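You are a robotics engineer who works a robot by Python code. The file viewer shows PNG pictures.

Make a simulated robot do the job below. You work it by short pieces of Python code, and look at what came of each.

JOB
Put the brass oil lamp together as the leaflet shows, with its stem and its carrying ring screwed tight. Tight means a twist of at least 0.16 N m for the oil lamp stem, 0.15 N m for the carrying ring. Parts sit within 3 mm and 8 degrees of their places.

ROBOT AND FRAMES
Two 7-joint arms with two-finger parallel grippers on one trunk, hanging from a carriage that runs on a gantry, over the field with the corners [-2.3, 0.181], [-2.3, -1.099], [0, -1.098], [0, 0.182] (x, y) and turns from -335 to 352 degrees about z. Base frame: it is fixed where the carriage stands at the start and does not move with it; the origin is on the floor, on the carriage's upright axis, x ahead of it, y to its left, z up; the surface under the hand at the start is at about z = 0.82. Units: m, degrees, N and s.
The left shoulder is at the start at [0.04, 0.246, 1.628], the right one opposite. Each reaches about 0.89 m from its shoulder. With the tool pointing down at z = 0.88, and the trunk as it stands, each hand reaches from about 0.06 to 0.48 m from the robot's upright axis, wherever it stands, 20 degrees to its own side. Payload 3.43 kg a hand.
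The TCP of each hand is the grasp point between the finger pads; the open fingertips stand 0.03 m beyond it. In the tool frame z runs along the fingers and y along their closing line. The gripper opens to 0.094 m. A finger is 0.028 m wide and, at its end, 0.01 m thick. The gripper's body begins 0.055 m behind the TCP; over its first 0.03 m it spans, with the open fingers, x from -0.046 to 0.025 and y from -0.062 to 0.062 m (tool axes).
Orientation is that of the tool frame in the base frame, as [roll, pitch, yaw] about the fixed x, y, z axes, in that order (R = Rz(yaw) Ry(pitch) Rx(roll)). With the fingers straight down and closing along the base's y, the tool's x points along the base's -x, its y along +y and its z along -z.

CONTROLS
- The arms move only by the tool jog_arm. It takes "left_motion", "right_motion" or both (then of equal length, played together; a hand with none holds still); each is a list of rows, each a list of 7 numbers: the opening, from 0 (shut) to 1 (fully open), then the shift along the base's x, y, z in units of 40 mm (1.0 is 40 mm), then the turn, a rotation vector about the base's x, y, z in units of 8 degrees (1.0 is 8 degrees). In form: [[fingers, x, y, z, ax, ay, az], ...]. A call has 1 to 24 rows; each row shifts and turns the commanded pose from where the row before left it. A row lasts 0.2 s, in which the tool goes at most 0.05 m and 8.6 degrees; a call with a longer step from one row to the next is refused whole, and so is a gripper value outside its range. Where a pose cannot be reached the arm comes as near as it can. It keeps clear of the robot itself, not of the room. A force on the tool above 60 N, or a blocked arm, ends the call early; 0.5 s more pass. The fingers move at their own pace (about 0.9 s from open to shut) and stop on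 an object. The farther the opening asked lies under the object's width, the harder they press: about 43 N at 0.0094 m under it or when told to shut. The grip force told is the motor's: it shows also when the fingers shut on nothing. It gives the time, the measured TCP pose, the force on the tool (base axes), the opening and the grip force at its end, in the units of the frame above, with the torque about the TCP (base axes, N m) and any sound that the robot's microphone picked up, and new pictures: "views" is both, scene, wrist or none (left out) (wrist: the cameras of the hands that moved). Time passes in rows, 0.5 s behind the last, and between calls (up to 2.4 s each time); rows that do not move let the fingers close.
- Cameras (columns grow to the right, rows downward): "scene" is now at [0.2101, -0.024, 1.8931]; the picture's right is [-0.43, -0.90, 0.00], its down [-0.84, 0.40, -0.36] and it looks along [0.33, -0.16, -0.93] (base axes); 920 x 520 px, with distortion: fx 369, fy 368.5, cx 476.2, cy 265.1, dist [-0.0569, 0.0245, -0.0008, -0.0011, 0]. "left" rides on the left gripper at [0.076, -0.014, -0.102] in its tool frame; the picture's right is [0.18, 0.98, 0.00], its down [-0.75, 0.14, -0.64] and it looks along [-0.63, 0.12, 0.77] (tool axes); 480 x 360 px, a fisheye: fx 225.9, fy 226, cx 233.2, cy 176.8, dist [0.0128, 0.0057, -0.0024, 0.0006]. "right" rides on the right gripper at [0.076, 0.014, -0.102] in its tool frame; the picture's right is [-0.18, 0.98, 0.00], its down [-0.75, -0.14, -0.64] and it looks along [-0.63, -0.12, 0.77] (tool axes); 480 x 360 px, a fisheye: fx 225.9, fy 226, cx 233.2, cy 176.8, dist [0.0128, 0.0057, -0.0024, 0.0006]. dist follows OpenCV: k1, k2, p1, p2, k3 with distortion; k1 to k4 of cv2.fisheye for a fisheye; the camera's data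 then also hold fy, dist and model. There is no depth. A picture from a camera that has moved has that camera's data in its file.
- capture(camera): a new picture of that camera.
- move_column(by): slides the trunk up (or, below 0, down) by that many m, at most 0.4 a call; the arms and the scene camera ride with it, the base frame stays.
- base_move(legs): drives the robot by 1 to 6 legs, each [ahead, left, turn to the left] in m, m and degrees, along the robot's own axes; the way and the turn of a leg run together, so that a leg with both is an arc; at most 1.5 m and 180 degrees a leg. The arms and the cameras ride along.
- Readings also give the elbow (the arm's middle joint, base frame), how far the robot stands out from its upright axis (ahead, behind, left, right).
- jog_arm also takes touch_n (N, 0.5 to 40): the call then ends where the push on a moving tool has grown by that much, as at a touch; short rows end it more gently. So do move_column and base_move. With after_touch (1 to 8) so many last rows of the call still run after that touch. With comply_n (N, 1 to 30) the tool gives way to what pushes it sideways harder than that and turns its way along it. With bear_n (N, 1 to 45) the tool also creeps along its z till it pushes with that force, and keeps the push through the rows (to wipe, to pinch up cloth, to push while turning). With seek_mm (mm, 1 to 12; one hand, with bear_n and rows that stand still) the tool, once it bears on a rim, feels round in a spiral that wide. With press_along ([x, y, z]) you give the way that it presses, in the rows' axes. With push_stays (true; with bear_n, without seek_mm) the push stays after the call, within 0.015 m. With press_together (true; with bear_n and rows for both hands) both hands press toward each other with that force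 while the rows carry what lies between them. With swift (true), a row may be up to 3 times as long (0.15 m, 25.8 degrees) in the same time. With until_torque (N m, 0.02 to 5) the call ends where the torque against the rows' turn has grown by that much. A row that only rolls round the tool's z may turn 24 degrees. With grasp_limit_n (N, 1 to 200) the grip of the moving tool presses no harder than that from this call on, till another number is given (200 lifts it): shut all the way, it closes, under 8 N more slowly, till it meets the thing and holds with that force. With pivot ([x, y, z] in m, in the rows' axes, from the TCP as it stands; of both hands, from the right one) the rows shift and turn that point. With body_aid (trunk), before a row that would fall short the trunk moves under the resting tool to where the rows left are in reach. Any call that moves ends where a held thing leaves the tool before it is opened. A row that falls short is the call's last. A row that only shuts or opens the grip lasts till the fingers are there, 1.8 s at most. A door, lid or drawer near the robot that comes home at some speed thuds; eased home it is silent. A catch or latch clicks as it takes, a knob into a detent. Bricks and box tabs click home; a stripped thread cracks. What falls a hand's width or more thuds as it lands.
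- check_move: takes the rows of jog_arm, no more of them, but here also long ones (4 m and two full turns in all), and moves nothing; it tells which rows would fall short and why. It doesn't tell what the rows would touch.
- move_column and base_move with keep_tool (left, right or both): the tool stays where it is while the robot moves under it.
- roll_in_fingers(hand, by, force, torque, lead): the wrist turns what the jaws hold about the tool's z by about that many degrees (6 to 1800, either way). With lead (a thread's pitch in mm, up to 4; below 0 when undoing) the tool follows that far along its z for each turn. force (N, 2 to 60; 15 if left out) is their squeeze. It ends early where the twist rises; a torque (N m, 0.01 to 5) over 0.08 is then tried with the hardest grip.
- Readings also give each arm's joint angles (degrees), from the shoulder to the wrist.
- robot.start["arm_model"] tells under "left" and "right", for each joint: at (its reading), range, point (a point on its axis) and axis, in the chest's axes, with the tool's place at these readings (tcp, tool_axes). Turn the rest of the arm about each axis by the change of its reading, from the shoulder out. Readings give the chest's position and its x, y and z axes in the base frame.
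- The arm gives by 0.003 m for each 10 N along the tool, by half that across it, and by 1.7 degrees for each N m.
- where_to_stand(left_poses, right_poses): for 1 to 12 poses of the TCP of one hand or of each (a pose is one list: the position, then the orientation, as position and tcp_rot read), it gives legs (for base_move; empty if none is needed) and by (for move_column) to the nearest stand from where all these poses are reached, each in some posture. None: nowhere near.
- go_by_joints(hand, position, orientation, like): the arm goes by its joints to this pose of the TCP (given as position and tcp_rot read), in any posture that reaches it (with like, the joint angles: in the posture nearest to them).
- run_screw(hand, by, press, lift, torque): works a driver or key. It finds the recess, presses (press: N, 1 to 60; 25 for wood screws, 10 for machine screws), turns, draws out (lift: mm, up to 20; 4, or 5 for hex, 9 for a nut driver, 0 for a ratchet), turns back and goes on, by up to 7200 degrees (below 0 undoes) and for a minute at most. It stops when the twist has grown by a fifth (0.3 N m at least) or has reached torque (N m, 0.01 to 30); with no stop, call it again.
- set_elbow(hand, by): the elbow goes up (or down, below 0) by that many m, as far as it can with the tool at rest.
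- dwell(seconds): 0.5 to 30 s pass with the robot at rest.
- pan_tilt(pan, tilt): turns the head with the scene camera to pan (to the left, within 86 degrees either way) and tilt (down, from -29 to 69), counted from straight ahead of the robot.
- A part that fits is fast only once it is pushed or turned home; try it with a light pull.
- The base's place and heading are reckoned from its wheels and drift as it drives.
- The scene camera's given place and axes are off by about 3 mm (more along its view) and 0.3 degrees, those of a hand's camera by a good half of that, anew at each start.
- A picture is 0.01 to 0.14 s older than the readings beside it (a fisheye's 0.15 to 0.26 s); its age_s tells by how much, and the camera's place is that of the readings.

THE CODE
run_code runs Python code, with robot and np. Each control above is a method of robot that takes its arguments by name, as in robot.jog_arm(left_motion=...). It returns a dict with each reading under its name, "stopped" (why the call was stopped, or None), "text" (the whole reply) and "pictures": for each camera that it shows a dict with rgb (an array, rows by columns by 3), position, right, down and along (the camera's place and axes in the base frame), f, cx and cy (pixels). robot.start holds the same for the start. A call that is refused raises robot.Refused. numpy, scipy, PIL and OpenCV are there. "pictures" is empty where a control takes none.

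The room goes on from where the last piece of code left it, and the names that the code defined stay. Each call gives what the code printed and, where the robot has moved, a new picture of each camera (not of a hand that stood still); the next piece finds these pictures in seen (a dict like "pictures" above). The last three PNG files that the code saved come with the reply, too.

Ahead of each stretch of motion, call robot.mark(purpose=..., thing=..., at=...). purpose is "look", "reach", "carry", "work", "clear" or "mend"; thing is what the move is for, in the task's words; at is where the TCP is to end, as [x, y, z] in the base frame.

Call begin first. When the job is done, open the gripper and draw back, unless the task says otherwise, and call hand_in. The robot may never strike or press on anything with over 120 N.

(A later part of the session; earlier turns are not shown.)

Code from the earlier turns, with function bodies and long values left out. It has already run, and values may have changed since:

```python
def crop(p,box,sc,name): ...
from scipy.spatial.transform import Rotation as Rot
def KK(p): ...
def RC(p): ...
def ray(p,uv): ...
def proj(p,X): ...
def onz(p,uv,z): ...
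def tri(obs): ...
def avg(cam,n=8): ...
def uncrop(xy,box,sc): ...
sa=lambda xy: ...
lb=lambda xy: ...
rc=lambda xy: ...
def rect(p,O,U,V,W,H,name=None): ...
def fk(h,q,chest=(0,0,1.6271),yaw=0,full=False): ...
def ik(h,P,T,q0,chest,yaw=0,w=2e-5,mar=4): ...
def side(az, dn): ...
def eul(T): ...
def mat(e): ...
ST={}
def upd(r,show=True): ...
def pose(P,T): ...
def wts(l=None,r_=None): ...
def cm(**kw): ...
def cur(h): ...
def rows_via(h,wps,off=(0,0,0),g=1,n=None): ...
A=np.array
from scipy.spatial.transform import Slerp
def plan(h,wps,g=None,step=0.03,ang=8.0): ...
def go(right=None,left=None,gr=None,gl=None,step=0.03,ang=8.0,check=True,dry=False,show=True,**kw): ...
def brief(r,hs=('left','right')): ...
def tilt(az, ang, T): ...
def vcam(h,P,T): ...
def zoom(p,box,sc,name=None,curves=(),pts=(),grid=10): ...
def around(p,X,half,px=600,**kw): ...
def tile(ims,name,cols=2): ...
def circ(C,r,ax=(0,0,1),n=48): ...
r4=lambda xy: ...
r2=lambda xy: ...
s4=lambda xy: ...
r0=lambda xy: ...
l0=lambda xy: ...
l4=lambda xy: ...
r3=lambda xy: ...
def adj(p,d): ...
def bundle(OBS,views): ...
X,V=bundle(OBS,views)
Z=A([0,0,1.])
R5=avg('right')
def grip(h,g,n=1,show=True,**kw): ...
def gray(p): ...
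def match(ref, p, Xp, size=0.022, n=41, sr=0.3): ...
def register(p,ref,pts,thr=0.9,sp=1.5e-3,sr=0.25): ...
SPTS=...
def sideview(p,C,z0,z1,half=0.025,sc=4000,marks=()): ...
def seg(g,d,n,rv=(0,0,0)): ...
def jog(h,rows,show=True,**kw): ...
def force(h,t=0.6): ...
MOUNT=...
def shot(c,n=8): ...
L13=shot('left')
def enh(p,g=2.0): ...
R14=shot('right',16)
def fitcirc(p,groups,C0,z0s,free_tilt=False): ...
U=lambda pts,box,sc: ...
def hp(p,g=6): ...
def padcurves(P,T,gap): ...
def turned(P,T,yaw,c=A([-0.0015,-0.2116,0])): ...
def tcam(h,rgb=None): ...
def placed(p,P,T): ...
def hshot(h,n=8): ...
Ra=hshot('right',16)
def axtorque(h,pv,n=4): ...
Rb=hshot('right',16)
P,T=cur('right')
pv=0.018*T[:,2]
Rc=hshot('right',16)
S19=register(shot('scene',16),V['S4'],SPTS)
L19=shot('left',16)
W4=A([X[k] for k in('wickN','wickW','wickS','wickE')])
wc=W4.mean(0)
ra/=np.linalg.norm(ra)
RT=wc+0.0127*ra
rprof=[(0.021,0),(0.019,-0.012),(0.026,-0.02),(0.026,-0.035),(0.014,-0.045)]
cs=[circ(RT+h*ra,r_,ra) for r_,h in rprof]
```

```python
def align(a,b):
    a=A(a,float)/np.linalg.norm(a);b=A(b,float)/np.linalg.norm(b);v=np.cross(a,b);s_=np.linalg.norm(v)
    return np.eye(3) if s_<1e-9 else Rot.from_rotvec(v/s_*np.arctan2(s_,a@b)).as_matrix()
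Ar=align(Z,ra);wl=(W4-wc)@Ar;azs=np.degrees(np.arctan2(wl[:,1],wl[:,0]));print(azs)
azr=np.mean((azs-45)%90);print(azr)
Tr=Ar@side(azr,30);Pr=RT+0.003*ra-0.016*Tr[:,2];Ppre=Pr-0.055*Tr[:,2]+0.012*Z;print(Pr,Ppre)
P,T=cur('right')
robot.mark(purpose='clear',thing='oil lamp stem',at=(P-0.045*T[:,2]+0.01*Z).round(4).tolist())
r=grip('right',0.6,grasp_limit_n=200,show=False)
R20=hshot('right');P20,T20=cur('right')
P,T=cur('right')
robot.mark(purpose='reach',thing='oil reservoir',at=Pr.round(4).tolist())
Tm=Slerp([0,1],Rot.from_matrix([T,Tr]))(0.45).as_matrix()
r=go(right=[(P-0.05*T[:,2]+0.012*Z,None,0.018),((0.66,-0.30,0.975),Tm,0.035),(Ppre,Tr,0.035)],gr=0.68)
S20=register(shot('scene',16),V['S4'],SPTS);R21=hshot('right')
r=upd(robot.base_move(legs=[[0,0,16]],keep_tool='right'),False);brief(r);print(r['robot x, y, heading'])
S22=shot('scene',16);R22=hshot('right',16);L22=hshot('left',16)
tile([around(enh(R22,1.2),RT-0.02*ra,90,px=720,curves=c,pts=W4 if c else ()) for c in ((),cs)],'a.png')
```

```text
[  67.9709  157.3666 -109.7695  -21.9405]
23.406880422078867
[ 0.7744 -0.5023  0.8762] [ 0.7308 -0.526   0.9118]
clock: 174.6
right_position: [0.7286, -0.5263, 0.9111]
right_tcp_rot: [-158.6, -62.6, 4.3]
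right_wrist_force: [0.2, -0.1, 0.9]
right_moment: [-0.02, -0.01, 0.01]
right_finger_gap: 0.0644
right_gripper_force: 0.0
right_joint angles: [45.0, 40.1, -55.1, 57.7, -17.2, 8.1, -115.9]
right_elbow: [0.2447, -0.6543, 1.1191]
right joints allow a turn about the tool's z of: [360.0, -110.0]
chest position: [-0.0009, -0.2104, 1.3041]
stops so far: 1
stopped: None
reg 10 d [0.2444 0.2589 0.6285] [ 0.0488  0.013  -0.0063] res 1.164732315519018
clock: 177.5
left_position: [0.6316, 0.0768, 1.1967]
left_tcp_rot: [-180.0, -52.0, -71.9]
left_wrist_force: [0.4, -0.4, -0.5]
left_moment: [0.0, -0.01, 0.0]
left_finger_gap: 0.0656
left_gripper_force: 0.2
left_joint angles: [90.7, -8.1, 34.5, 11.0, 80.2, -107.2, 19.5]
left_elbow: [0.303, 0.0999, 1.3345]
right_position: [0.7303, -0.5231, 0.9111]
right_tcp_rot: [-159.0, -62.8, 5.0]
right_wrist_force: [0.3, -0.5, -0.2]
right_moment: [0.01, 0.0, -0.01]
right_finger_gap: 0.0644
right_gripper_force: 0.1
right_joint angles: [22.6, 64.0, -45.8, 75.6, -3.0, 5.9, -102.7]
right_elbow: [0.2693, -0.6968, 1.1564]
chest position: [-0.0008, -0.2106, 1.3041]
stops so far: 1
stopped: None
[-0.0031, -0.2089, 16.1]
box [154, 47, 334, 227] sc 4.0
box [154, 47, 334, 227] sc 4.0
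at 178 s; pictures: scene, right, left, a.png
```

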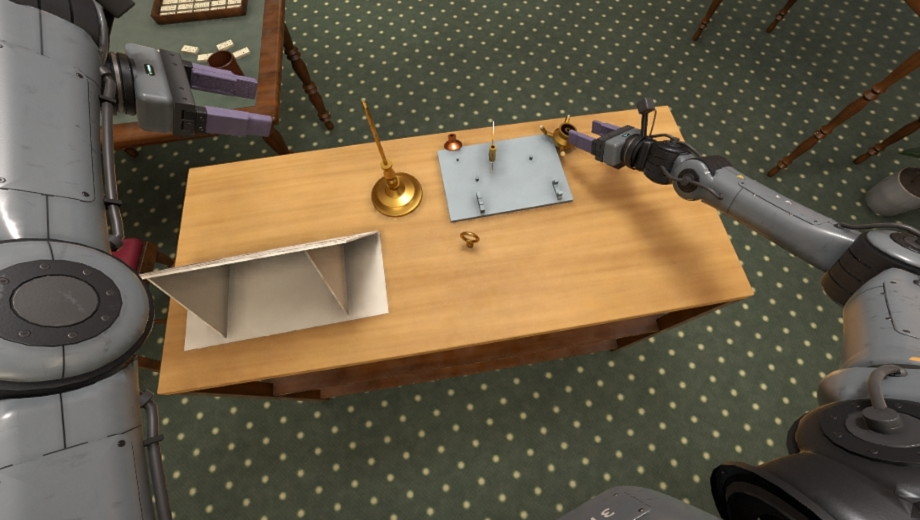

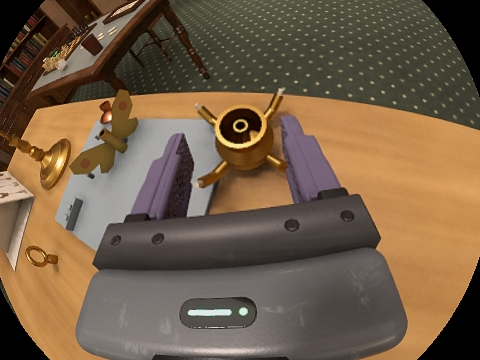

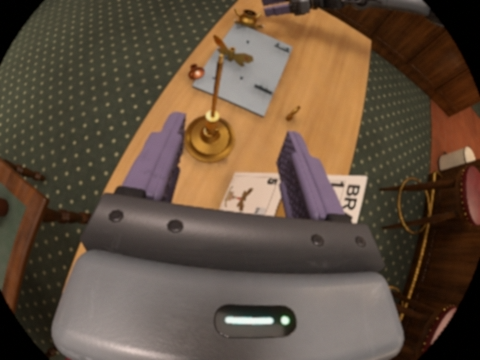

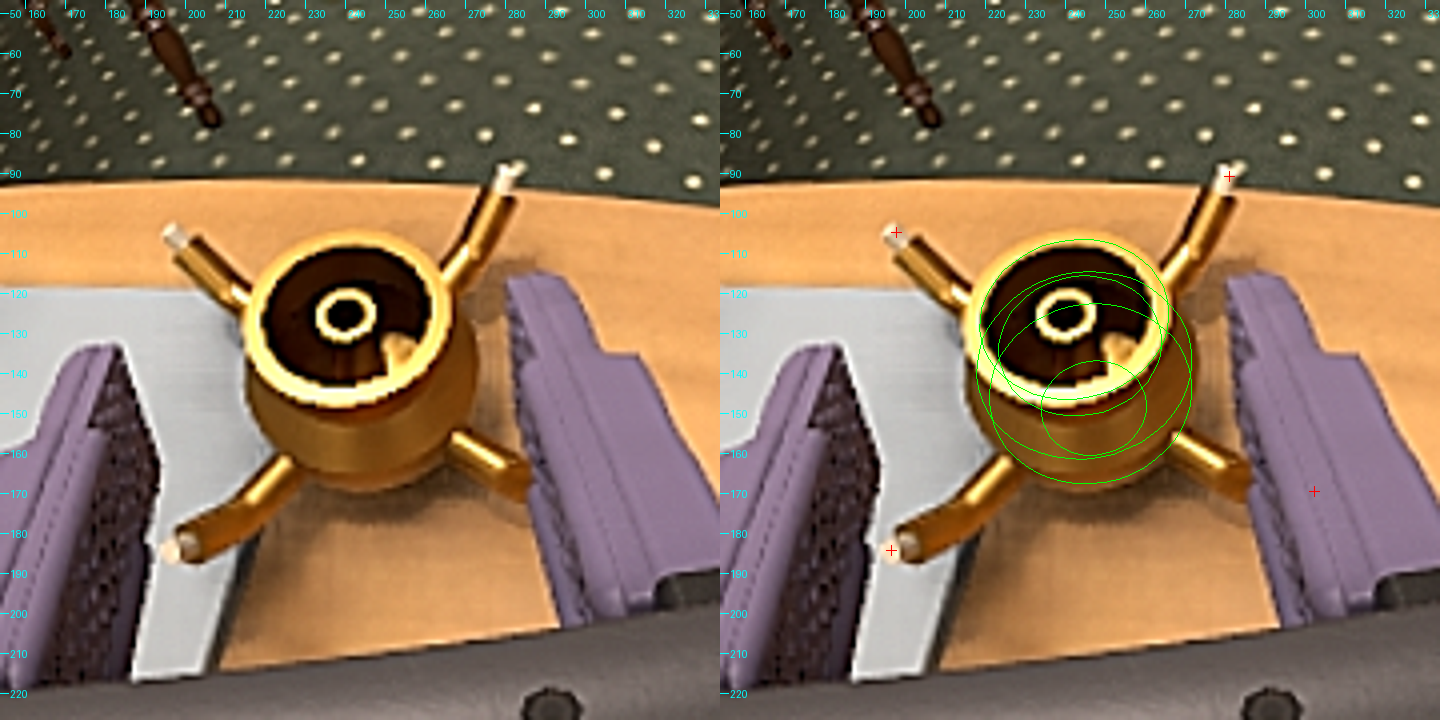

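```python
uv=uncrop((346,314),(154,47),4);d=ray(R22,uv);RTn=R22['position']+d*((RT-R22['position'])@ra/(d@ra));print(RT,RTn)
Pr=RTn+0.004*ra-0.016*Tr[:,2]
r=go(right=[(Pr,Tr,0.012)],gr=0.68)
R23=hshot('right',16);P,T=cur('right')
rprof=[(0.023,0),(0.0068,0),(0.0285,-0.024),(0.026,-0.035)]
def rcs(C,a): return [circ(C+h*a,r_,a) for r_,h in rprof]
S23=shot('scene',16);L23=hshot('left',16)
tile([around(enh(R23,1.2),RTn-0.02*ra,90,px=720,curves=c) for c in ((),rcs(RTn,ra))],'a.png')
```

```text
[ 0.7871 -0.4948  0.8664] [ 0.7871 -0.4932  0.8667]
clock: 179.0
right_position: [0.7735, -0.5016, 0.8771]
right_tcp_rot: [-158.5, -62.3, 4.8]
right_wrist_force: [0.3, -0.4, -1.2]
right_moment: [-0.01, 0.01, -0.01]
right_finger_gap: 0.0644
right_gripper_force: 0.0
right_joint angles: [32.1, 52.6, -49.1, 59.1, -7.1, 10.2, -108.5]
right_elbow: [0.307, -0.6422, 1.1226]
right joints allow a turn about the tool's z of: [360.0, -120.0]
chest position: [-0.0009, -0.2105, 1.3041]
stops so far: 1
stopped: None
box [149, 75, 329, 255] sc 4.0
box [149, 75, 329, 255] sc 4.0
at 179 s; pictures: scene, right, a.png
```

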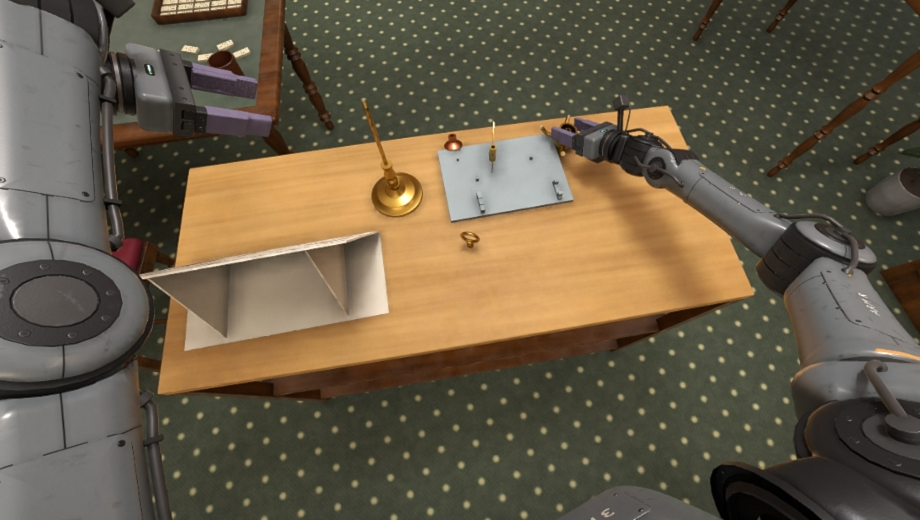

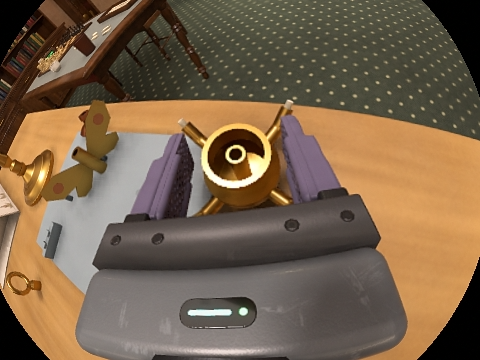

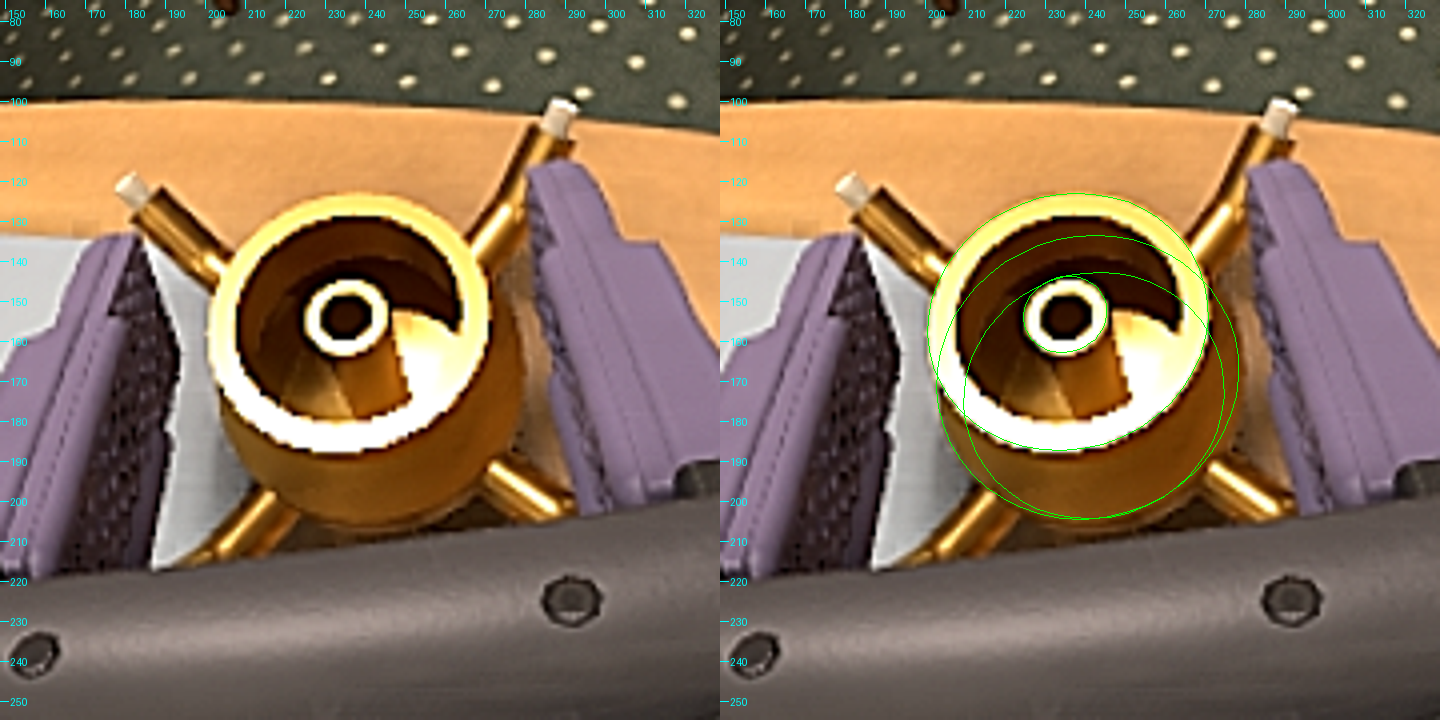

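```python
r=grip('right',0.0,grasp_limit_n=28)
assert 0.04<ST['right_finger_gap']<0.05
R24=hshot('right',16);P,T=cur('right');P24,T24=P,T
AZP=35;Tp=side(AZP,30);fwp=side(AZP,0)[:,2]
SA=A([0.700,-0.068,0])
Ph=SA+1.177*Z-0.016*Tp[:,2]
robot.mark(purpose='carry',thing='oil reservoir',at=(SA+0.988*Z-0.016*Tp[:,2]).round(4).tolist())
r=go(right=[(P+0.03*ra,None,0.012),(Ph-0.075*fwp+A([0.02,-0.1,-0.02]),Tp,0.03),(Ph-0.075*fwp,Tp,0.022)])
R25=hshot('right',16);S25=shot('scene',16);L25=hshot('left',16)
tile([zoom(p,(149,55,329,235),4) for p in (R24,R25)],'a.png')
tile([sideview(p,SA,0.85,1.2,half=0.03,sc=3500) for p in (R20,S22,L22,R25)],'b.png',4)
```

```text
clock: 180.5
right_position: [0.7737, -0.5021, 0.8776]
right_tcp_rot: [-158.7, -62.6, 4.9]
right_wrist_force: [1.0, 0.4, 1.4]
right_mean force: [0.45, -0.18, 0.8]
right_moment: [-0.06, -0.15, 0.02]
right_finger_gap: 0.0435
right_gripper_force: 25.0
right_joint angles: [31.9, 52.7, -49.1, 59.2, -6.7, 10.2, -108.6]
right_elbow: [0.3074, -0.6459, 1.126]
right joints allow a turn about the tool's z of: [360.0, -120.0]
chest position: [-0.0006, -0.2105, 1.3041]
stops so far: 1
stopped: None
clock: 185.4
right_position: [0.6283, -0.1187, 1.1838]
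right_tcp_rot: [180.0, -60.1, 34.9]
right_wrist_force: [-0.3, -0.2, -2.2]
right_moment: [-0.03, 0.05, 0.02]
right_finger_gap: 0.0433
right_gripper_force: 24.8
right_joint angles: [63.3, 33.5, -49.8, 107.2, -59.9, -50.5, -75.2]
right_elbow: [0.4128, -0.5215, 1.1894]
right joints allow a turn about the tool's z of: [290.0, -140.0]
chest position: [-0.001, -0.2105, 1.3041]
stops so far: 1
stopped: None
right = [ 0.821 -0.57   0.   ] W 211
right = [ 0.21  -0.978  0.   ] W 211
right = [-0.94  -0.341  0.   ] W 211
right = [ 0.652 -0.758  0.   ] W 211
at 185 s; pictures: scene, right, a.png, b.png
```

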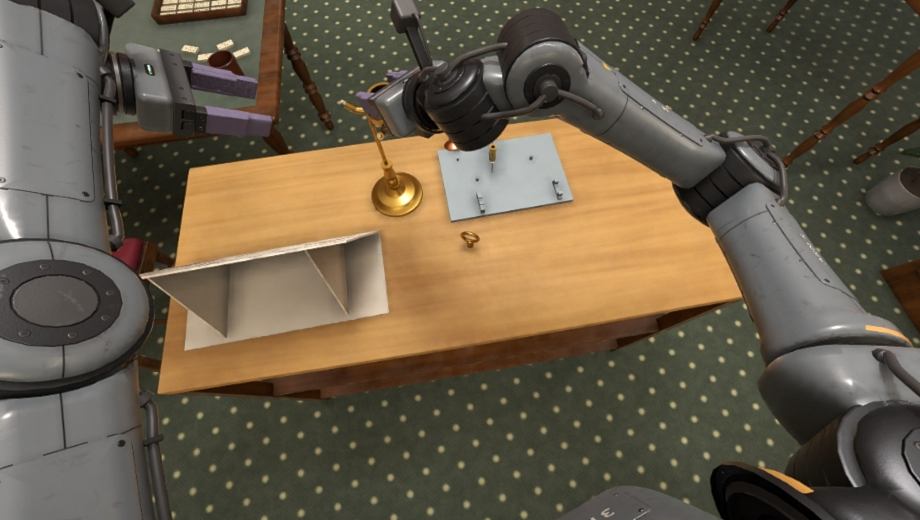

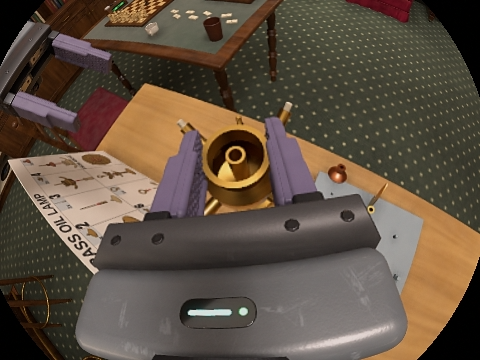

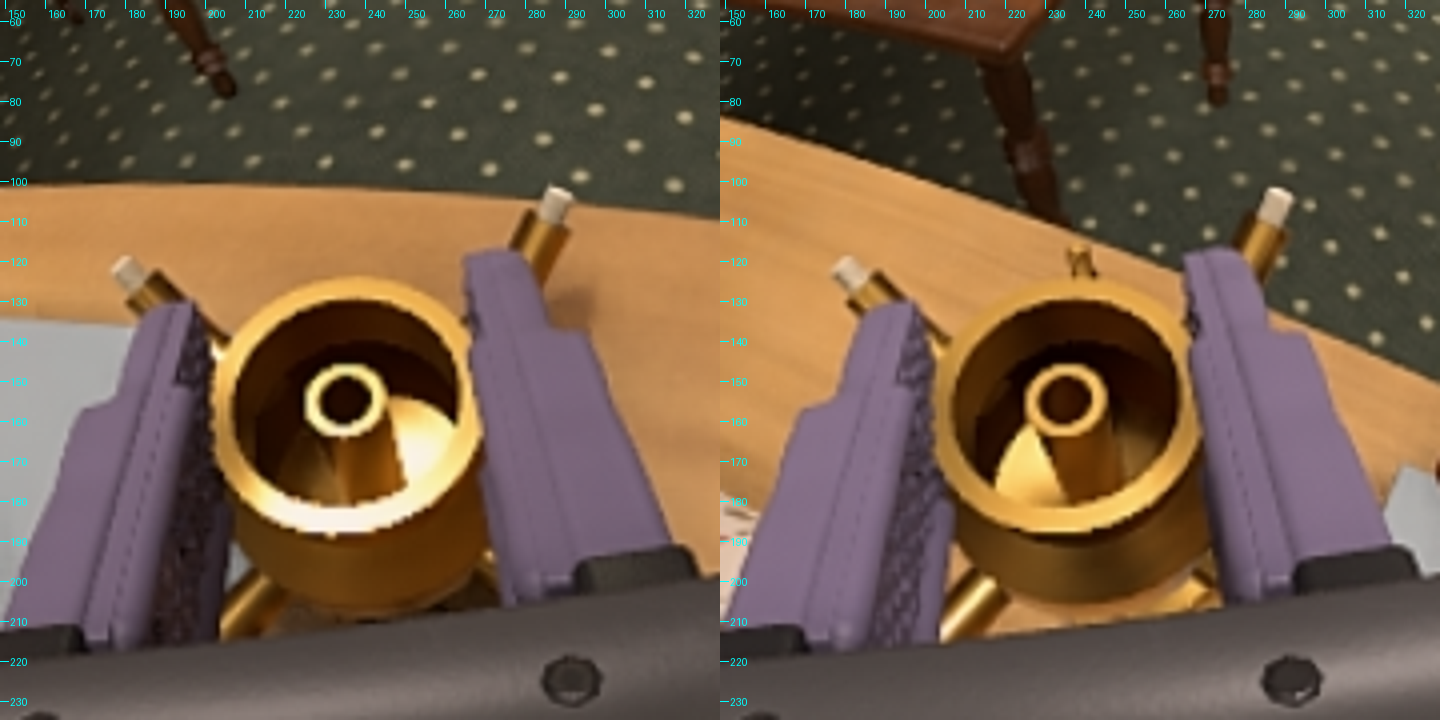

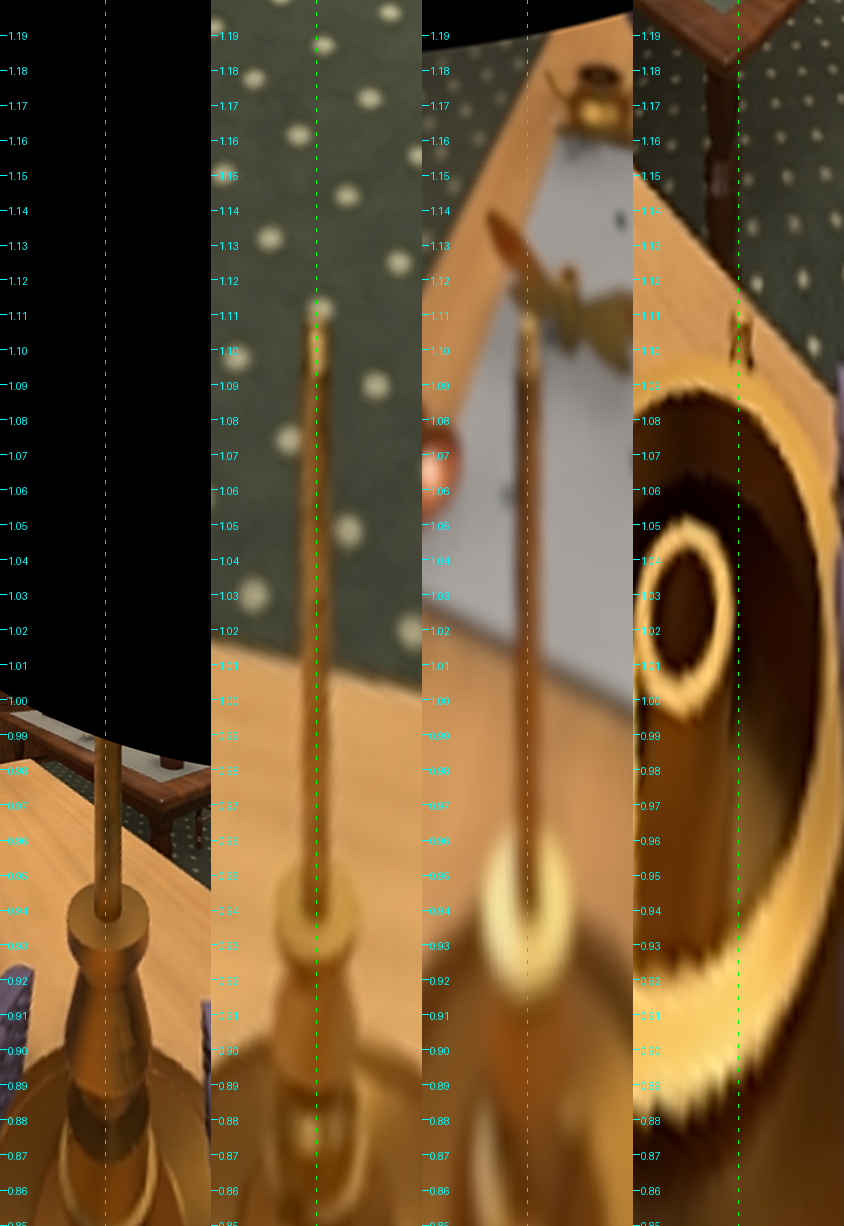

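```python
P,T=cur('right')
Ct=T24.T@(RTn-P24);at=T24.T@ra
C0=P+T@Ct;a=T@at;d=ray(R25,uncrop((345,399),(149,55),4));C=R25['position']+d*((C0-R25['position'])@a/(d@a));Ct=T.T@(C-P)
tip=onz(R25,uncrop((359,249),(149,55),4),1.1075);print('tube',C,a,Ct,'tip',tip)
tip=0.6*tip+0.4*(SA+1.1075*Z)
dv=tip-C;dv[2]=1.1075+0.046+0.012-C[2];print(dv)
r=jog('right',seg(0,dv,6))
R26=hshot('right',16);S26=shot('scene',16);L26=dict(L22);L26['rgb']=avg('left',16)['rgb']
P,T=cur('right');print(P+T@Ct,T@at)
tile([sideview(p,SA,0.95,1.2,half=0.05,sc=3500) for p in (L22,L26,S26,R26)],'b.png',4)
zoom(L26,(140,0,300,120),7,'a.png');
```

```text
tube [ 0.6398 -0.11    1.1715] [-0.0002 -0.004   1.    ] [-0.0035 -0.0005  0.0186] tip [ 0.7017 -0.0681  1.1075]
[ 0.0612  0.0419 -0.006 ]
clock: 187.0
right_position: [0.6914, -0.0761, 1.1777]
right_tcp_rot: [-179.9, -60.1, 34.9]
right_wrist_force: [-0.8, -0.1, -2.4]
right_moment: [0.01, 0.05, -0.02]
right_finger_gap: 0.0433
right_gripper_force: 24.3
right_joint angles: [67.4, 26.8, -54.4, 90.3, -47.8, -46.3, -88.2]
right_elbow: [0.4266, -0.4776, 1.198]
right joints allow a turn about the tool's z of: [220.0, -140.0]
chest position: [-0.0009, -0.2104, 1.3041]
stops so far: 1
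stopped: None
[ 0.7029 -0.0674  1.1654] [ 0.0003 -0.0047  1.    ]
right = [-0.94  -0.341  0.   ] W 351
right = [-0.94  -0.341  0.   ] W 351
right = [ 0.21  -0.978  0.   ] W 351
right = [ 0.752 -0.659  0.   ] W 351
at 187 s; pictures: scene, right, b.png, a.png
```

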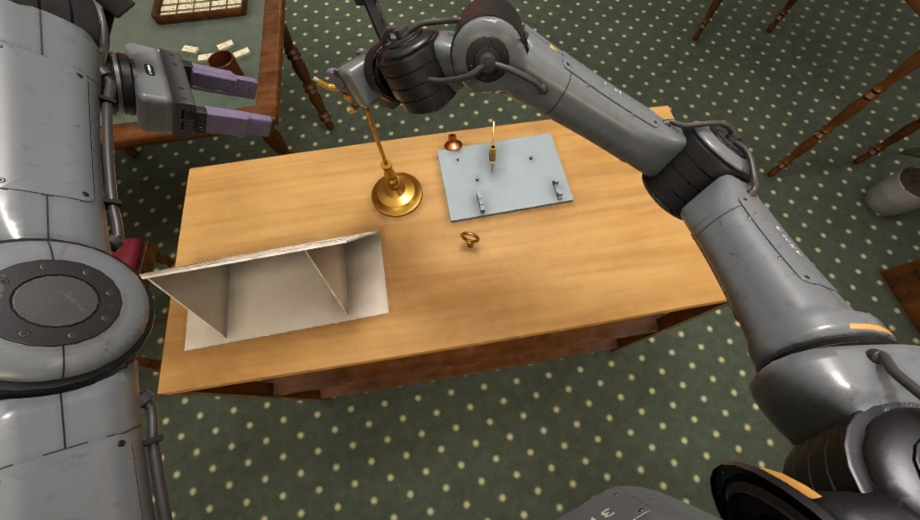

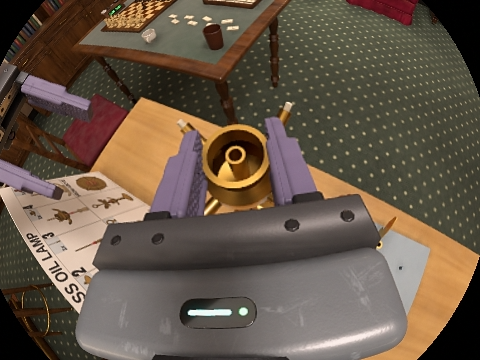

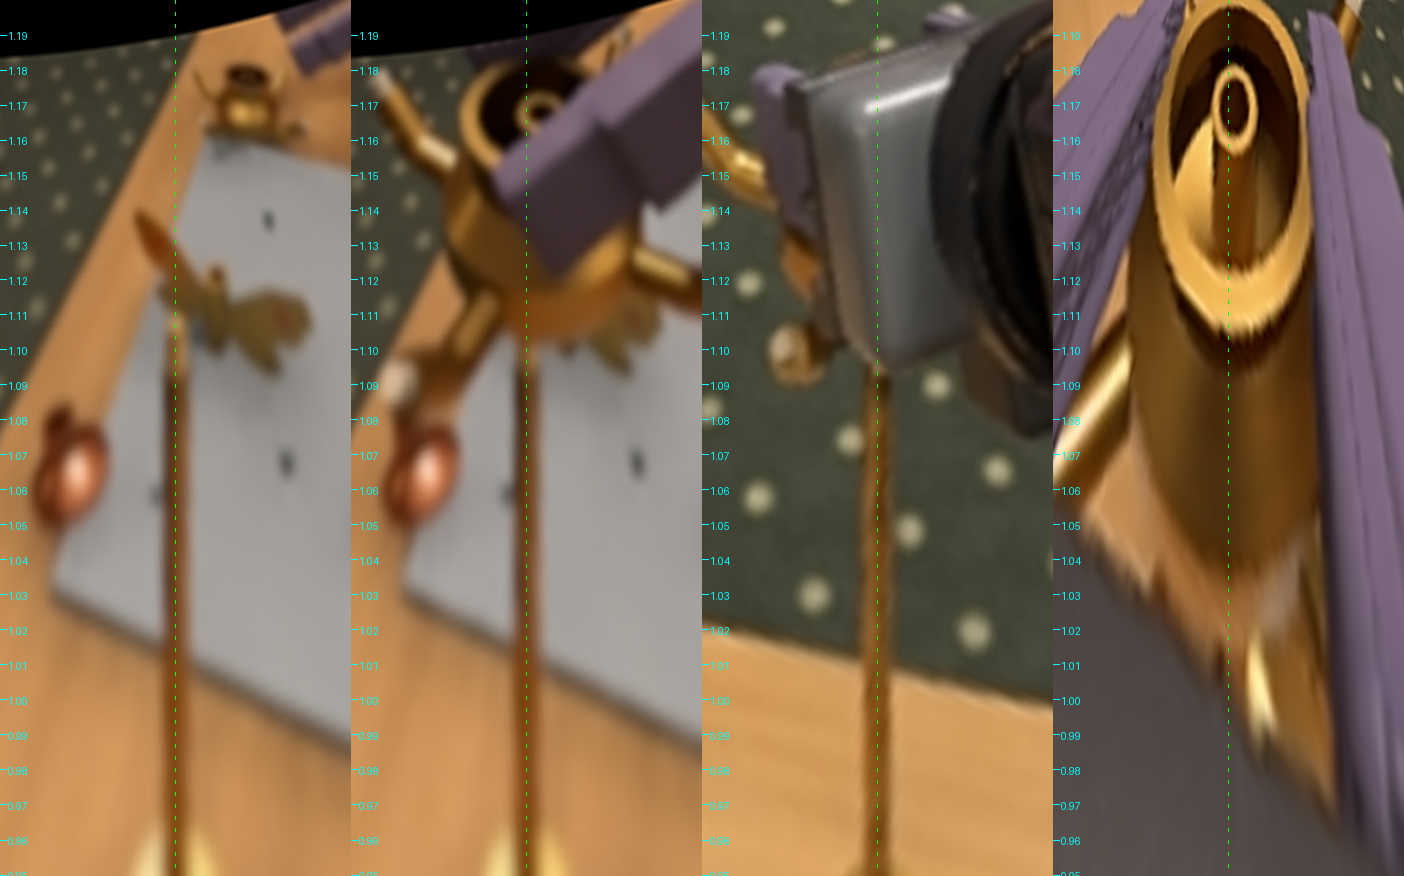

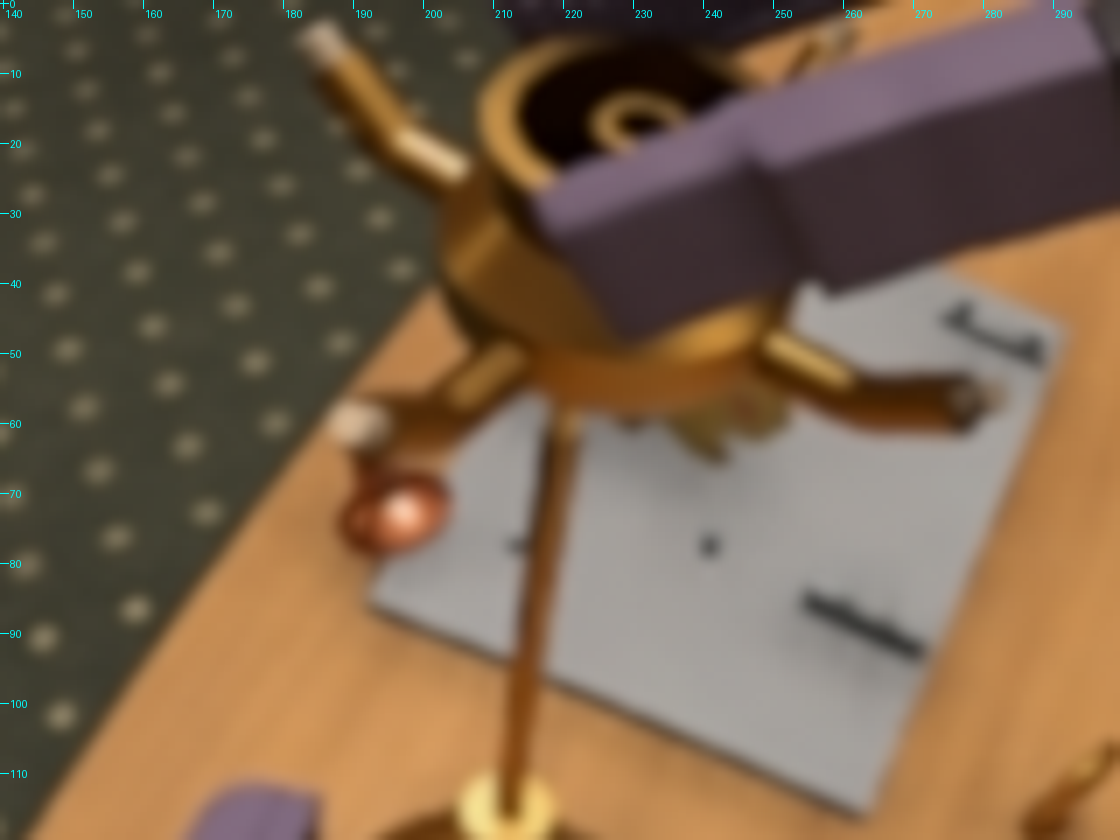

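```python
def lshot(n=16):
    p=dict(L22);p['rgb']=avg('left',n)['rgb'];return p
L27=lshot();R27=hshot('right',16);S27=shot('scene',16)
tile([sideview(p,SA,0.95,1.2,half=0.05,sc=3500) for p in (L26,L27,S27,R27)],'b.png',4)
print([robot.capture(camera='left')['pictures']['left']['age_s'] for i in range(3)], robot.capture(camera='right')['pictures']['right']['position'],R27['position'])
```

```text
right = [-0.94  -0.341  0.   ] W 351
right = [-0.94  -0.341  0.   ] W 351
right = [ 0.21  -0.978  0.   ] W 351
right = [ 0.752 -0.659  0.   ] W 351
[0.175, 0.175, 0.175] [ 0.6557 -0.1157  1.2967] [ 0.6579 -0.116   1.296 ]
at 187 s; pictures: b.png
```

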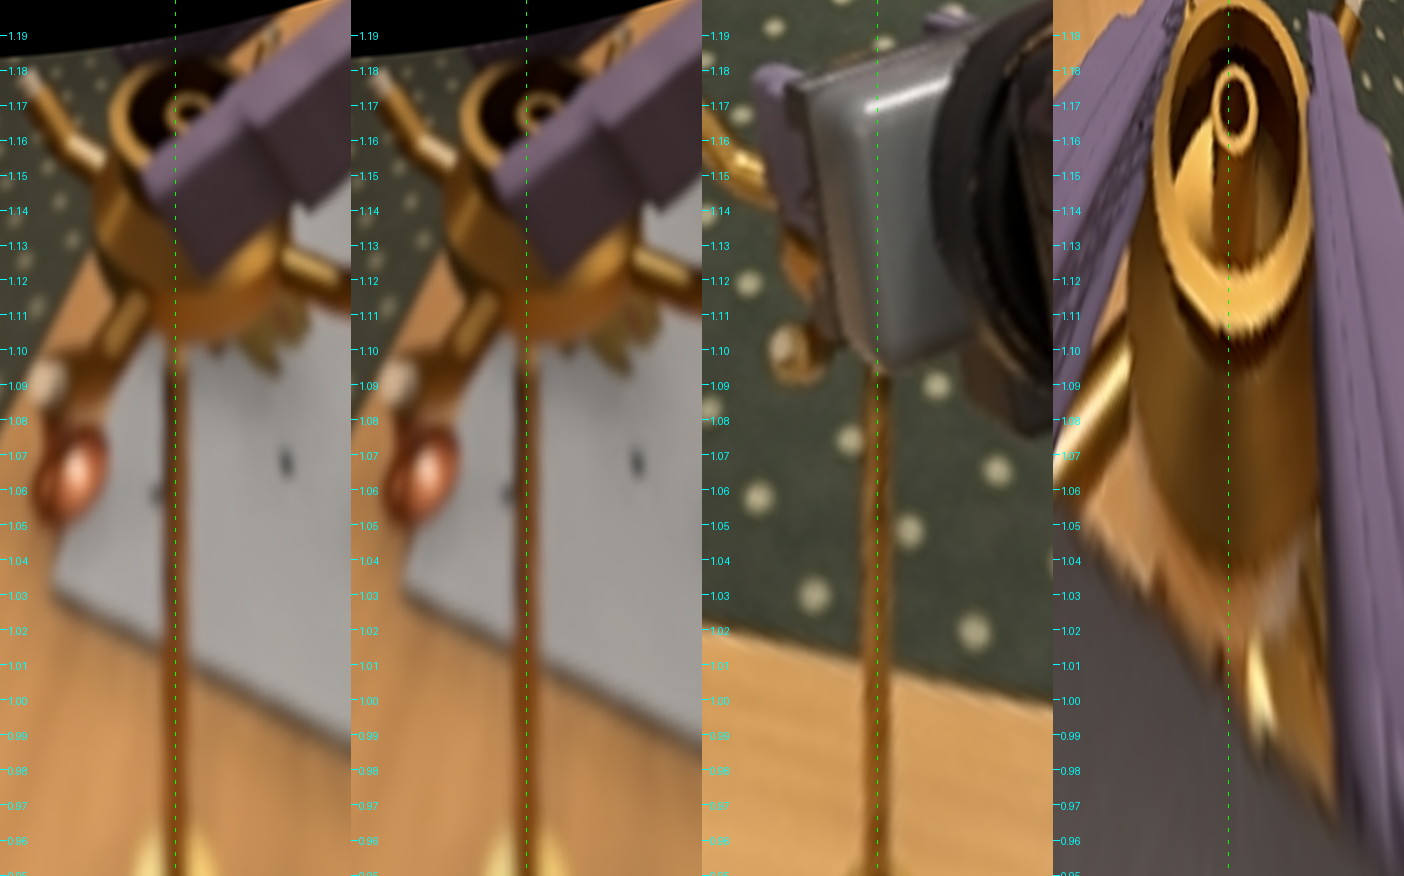

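```python
r=force('right',0.5)
L27=lshot();R27=hshot('right',16);S27=shot('scene',16)
P,T=cur('right');print(P+T@Ct)
tile([sideview(p,SA,0.95,1.2,half=0.05,sc=3500) for p in (L26,L27,S27,R27)],'b.png',4)
zoom(L27,(140,0,300,120),7,'a.png');
```

```text
right [0.688, -0.0755, 1.1784] [-0.3, 0.01, -2.02] [0.01, 0.06, 0.01]
[ 0.6995 -0.0668  1.1661]
right = [-0.94  -0.341  0.   ] W 351
right = [-0.94  -0.341  0.   ] W 351
right = [ 0.21  -0.978  0.   ] W 351
right = [ 0.721 -0.693  0.   ] W 351
at 187 s; pictures: scene, b.png, a.png
```

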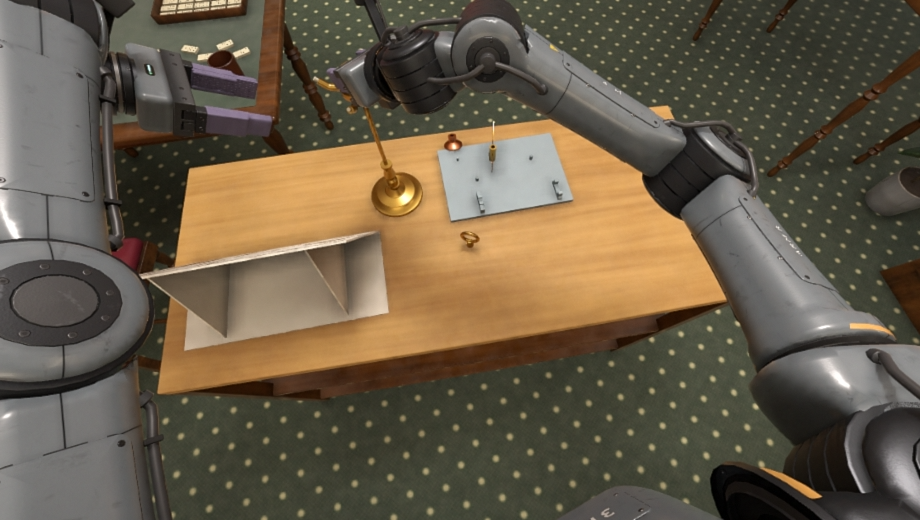

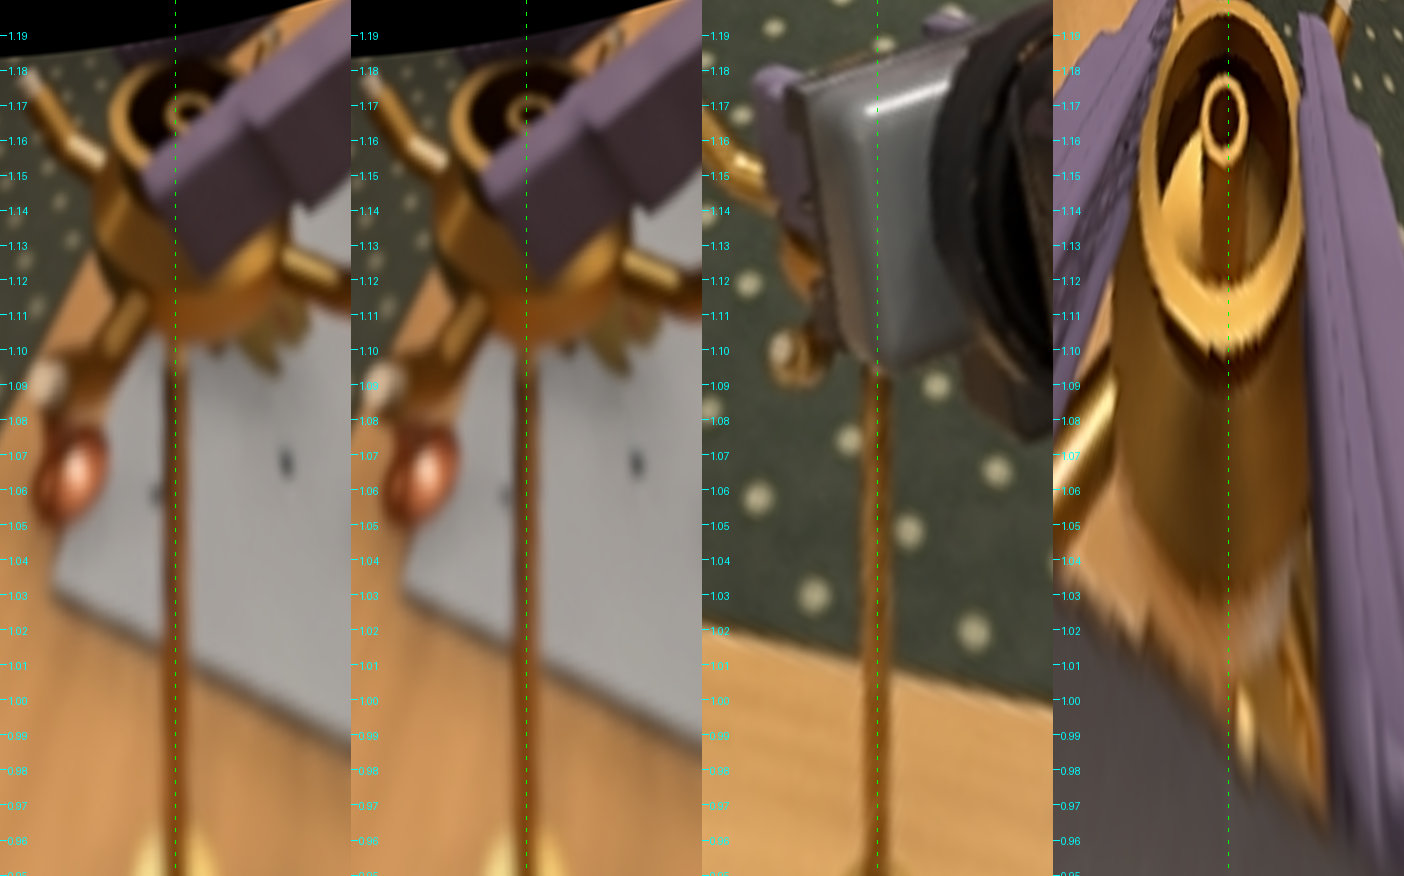

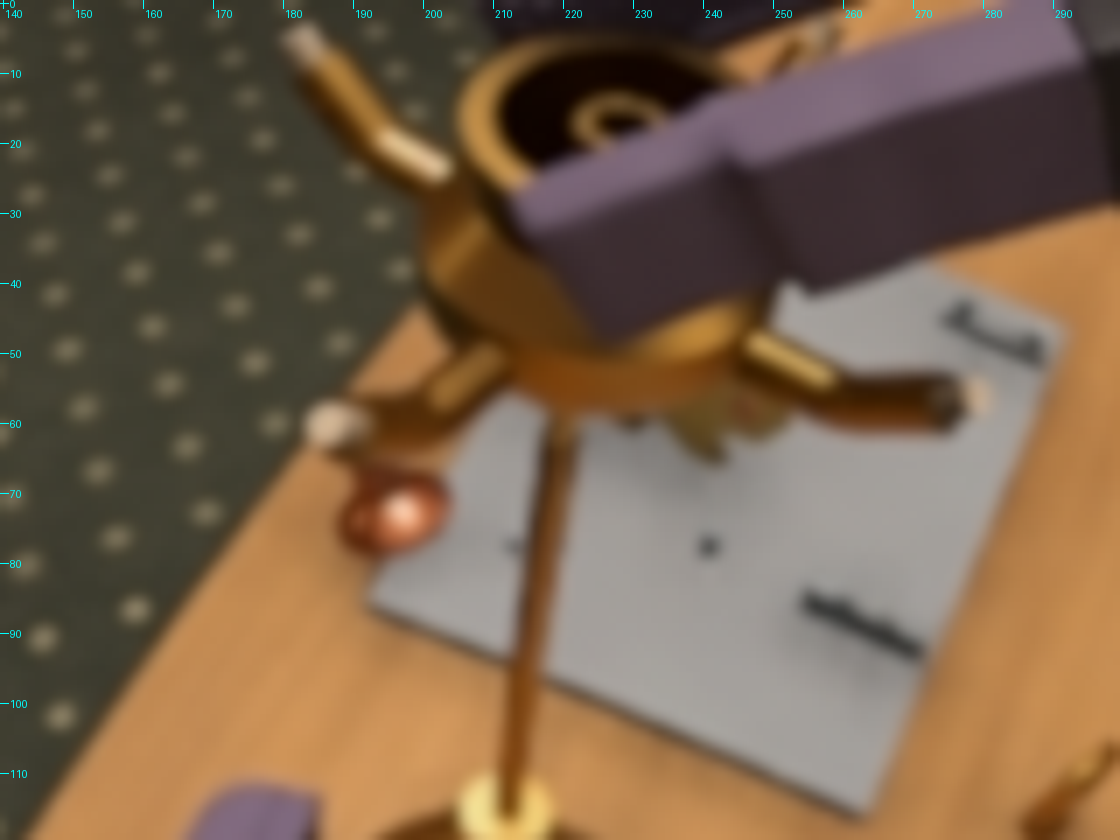

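```python
r=jog('right',seg(0,(0.0012,-0.0010,-0.006),3)+seg(0,(0,0,-0.036),20),touch_n=4)
r=force('right',0.6)
L28=lshot();R28=hshot('right');S28=shot('scene')
P,T=cur('right');print(P+T@Ct)
tile([sideview(p,SA,0.95,1.2,half=0.05,sc=3500) for p in (L27,L28,S28,R28)],'b.png',4)
```

```text
clock: 191.4
right_position: [0.6913, -0.0769, 1.1486]
right_tcp_rot: [-179.6, -60.3, 34.6]
right_wrist_force: [0.5, 2.9, -1.4]
right_moment: [0.16, -0.06, 0.02]
right_finger_gap: 0.0433
right_gripper_force: 24.9
right_joint angles: [65.2, 28.0, -57.1, 90.5, -41.8, -45.5, -91.2]
right_elbow: [0.4219, -0.4876, 1.1877]
right joints allow a turn about the tool's z of: [210.0, -140.0]
chest position: [-0.0008, -0.2102, 1.3041]
stops so far: 1
stopped in row 17 (right hand): the force on the tool changed by as much as was asked; the commanded pose now lies on the row's line, as far along as the tool got
stopped: stopped in row 17 (right hand): the force on the tool changed by as much as was asked; the commanded pose now lies on the row's line, as far along as the tool got
right [0.6913, -0.077, 1.1486] [1.2, 2.77, -1.82] [0.14, -0.03, 0.01]
[ 0.7029 -0.0683  1.1363]
right = [-0.94  -0.341  0.   ] W 351
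right = [-0.94  -0.341  0.   ] W 351
right = [ 0.21  -0.978  0.   ] W 351
right = [ 0.757 -0.653  0.   ] W 351
at 192 s; pictures: scene, right, b.png
```

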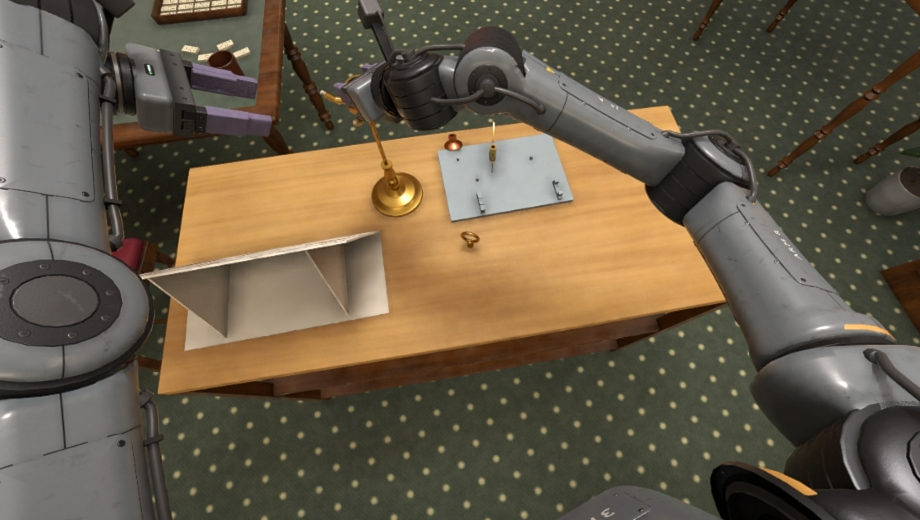

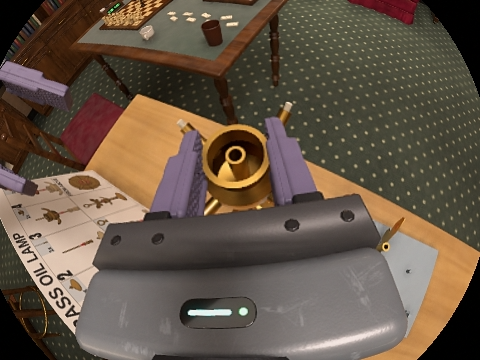

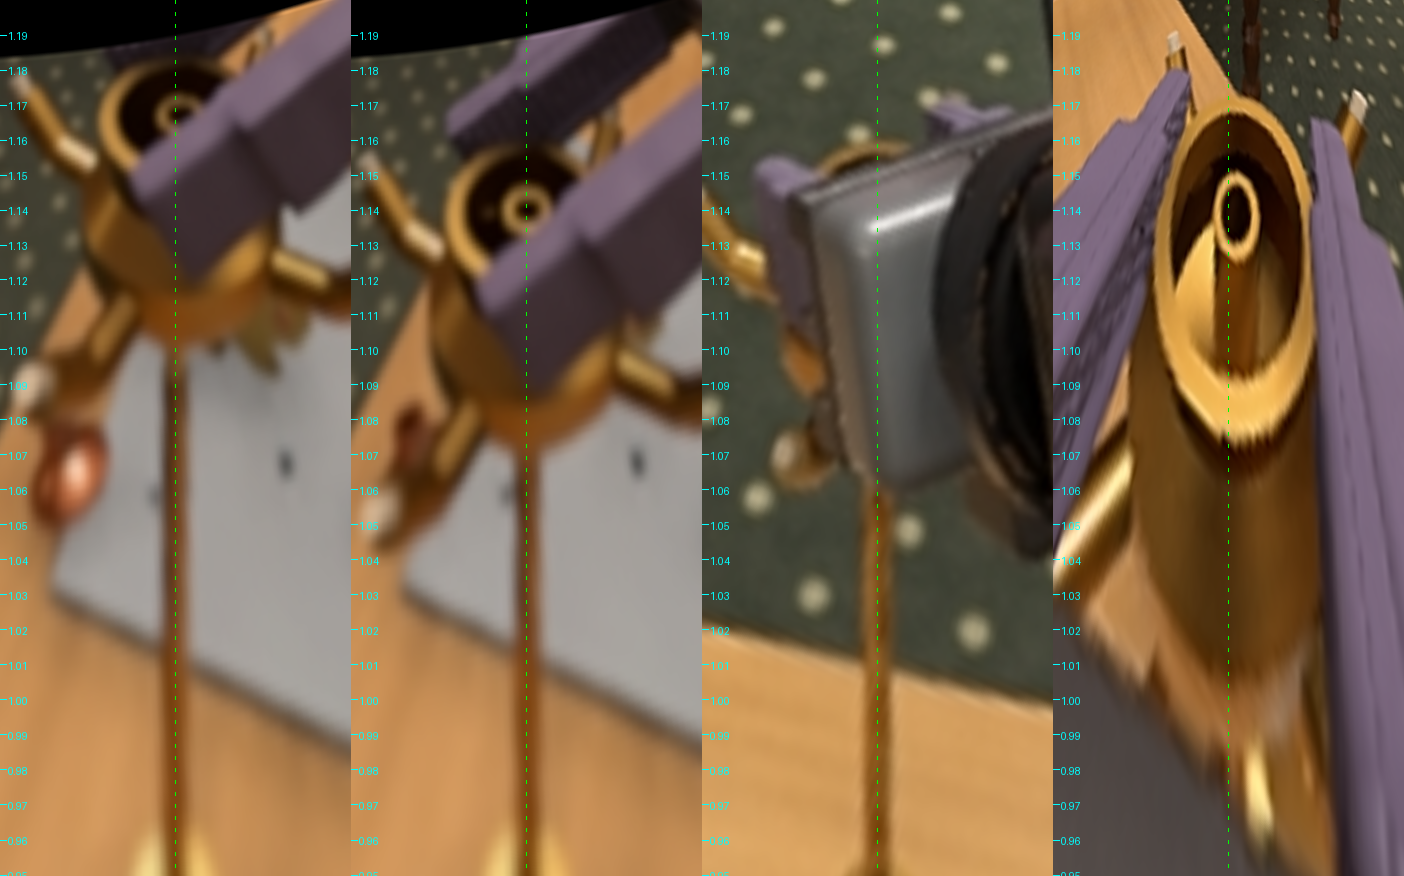

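```python
r=jog('right',seg(0,(0.0001,0.0010,-0.003),1)+seg(0,(0,0,-0.138),12)+seg(0,(0,0,-0.022),11),touch_n=8)
r=force('right',0.6)
L29=lshot();R29=hshot('right');S29=shot('scene')
P,T=cur('right');print(P+T@Ct)
tile([sideview(p,SA,0.85,1.15,half=0.05,sc=3500) for p in (L22,L29,S29,R29)],'b.png',4)
```

```text
clock: 200.1
right_position: [0.6908, -0.0753, 0.9967]
right_tcp_rot: [-180.0, -60.3, 34.8]
right_wrist_force: [-1.0, 0.7, 0.4]
right_moment: [0.03, -0.03, 0.05]
right_finger_gap: 0.0433
right_gripper_force: 25.2
right_joint angles: [56.7, 28.3, -71.9, 83.1, -13.6, -38.6, -104.6]
right_elbow: [0.3976, -0.4899, 1.1389]
right joints allow a turn about the tool's z of: [180.0, -130.0]
chest position: [-0.0008, -0.2104, 1.3041]
stops so far: 1
stopped in row 22 (right hand): the force on the tool changed by as much as was asked; the commanded pose now lies on the row's line, as far along as the tool got
stopped: stopped in row 22 (right hand): the force on the tool changed by as much as was asked; the commanded pose now lies on the row's line, as far along as the tool got
right [0.6908, -0.0753, 0.9967] [-0.43, 0.36, 0.74] [0.05, 0.0, 0.02]
[ 0.7024 -0.0666  0.9844]
right = [-0.94  -0.341  0.   ] W 351
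right = [-0.94  -0.341  0.   ] W 351
right = [ 0.21  -0.978  0.   ] W 351
right = [ 0.738 -0.674  0.   ] W 351
at 201 s; pictures: scene, right, b.png
```

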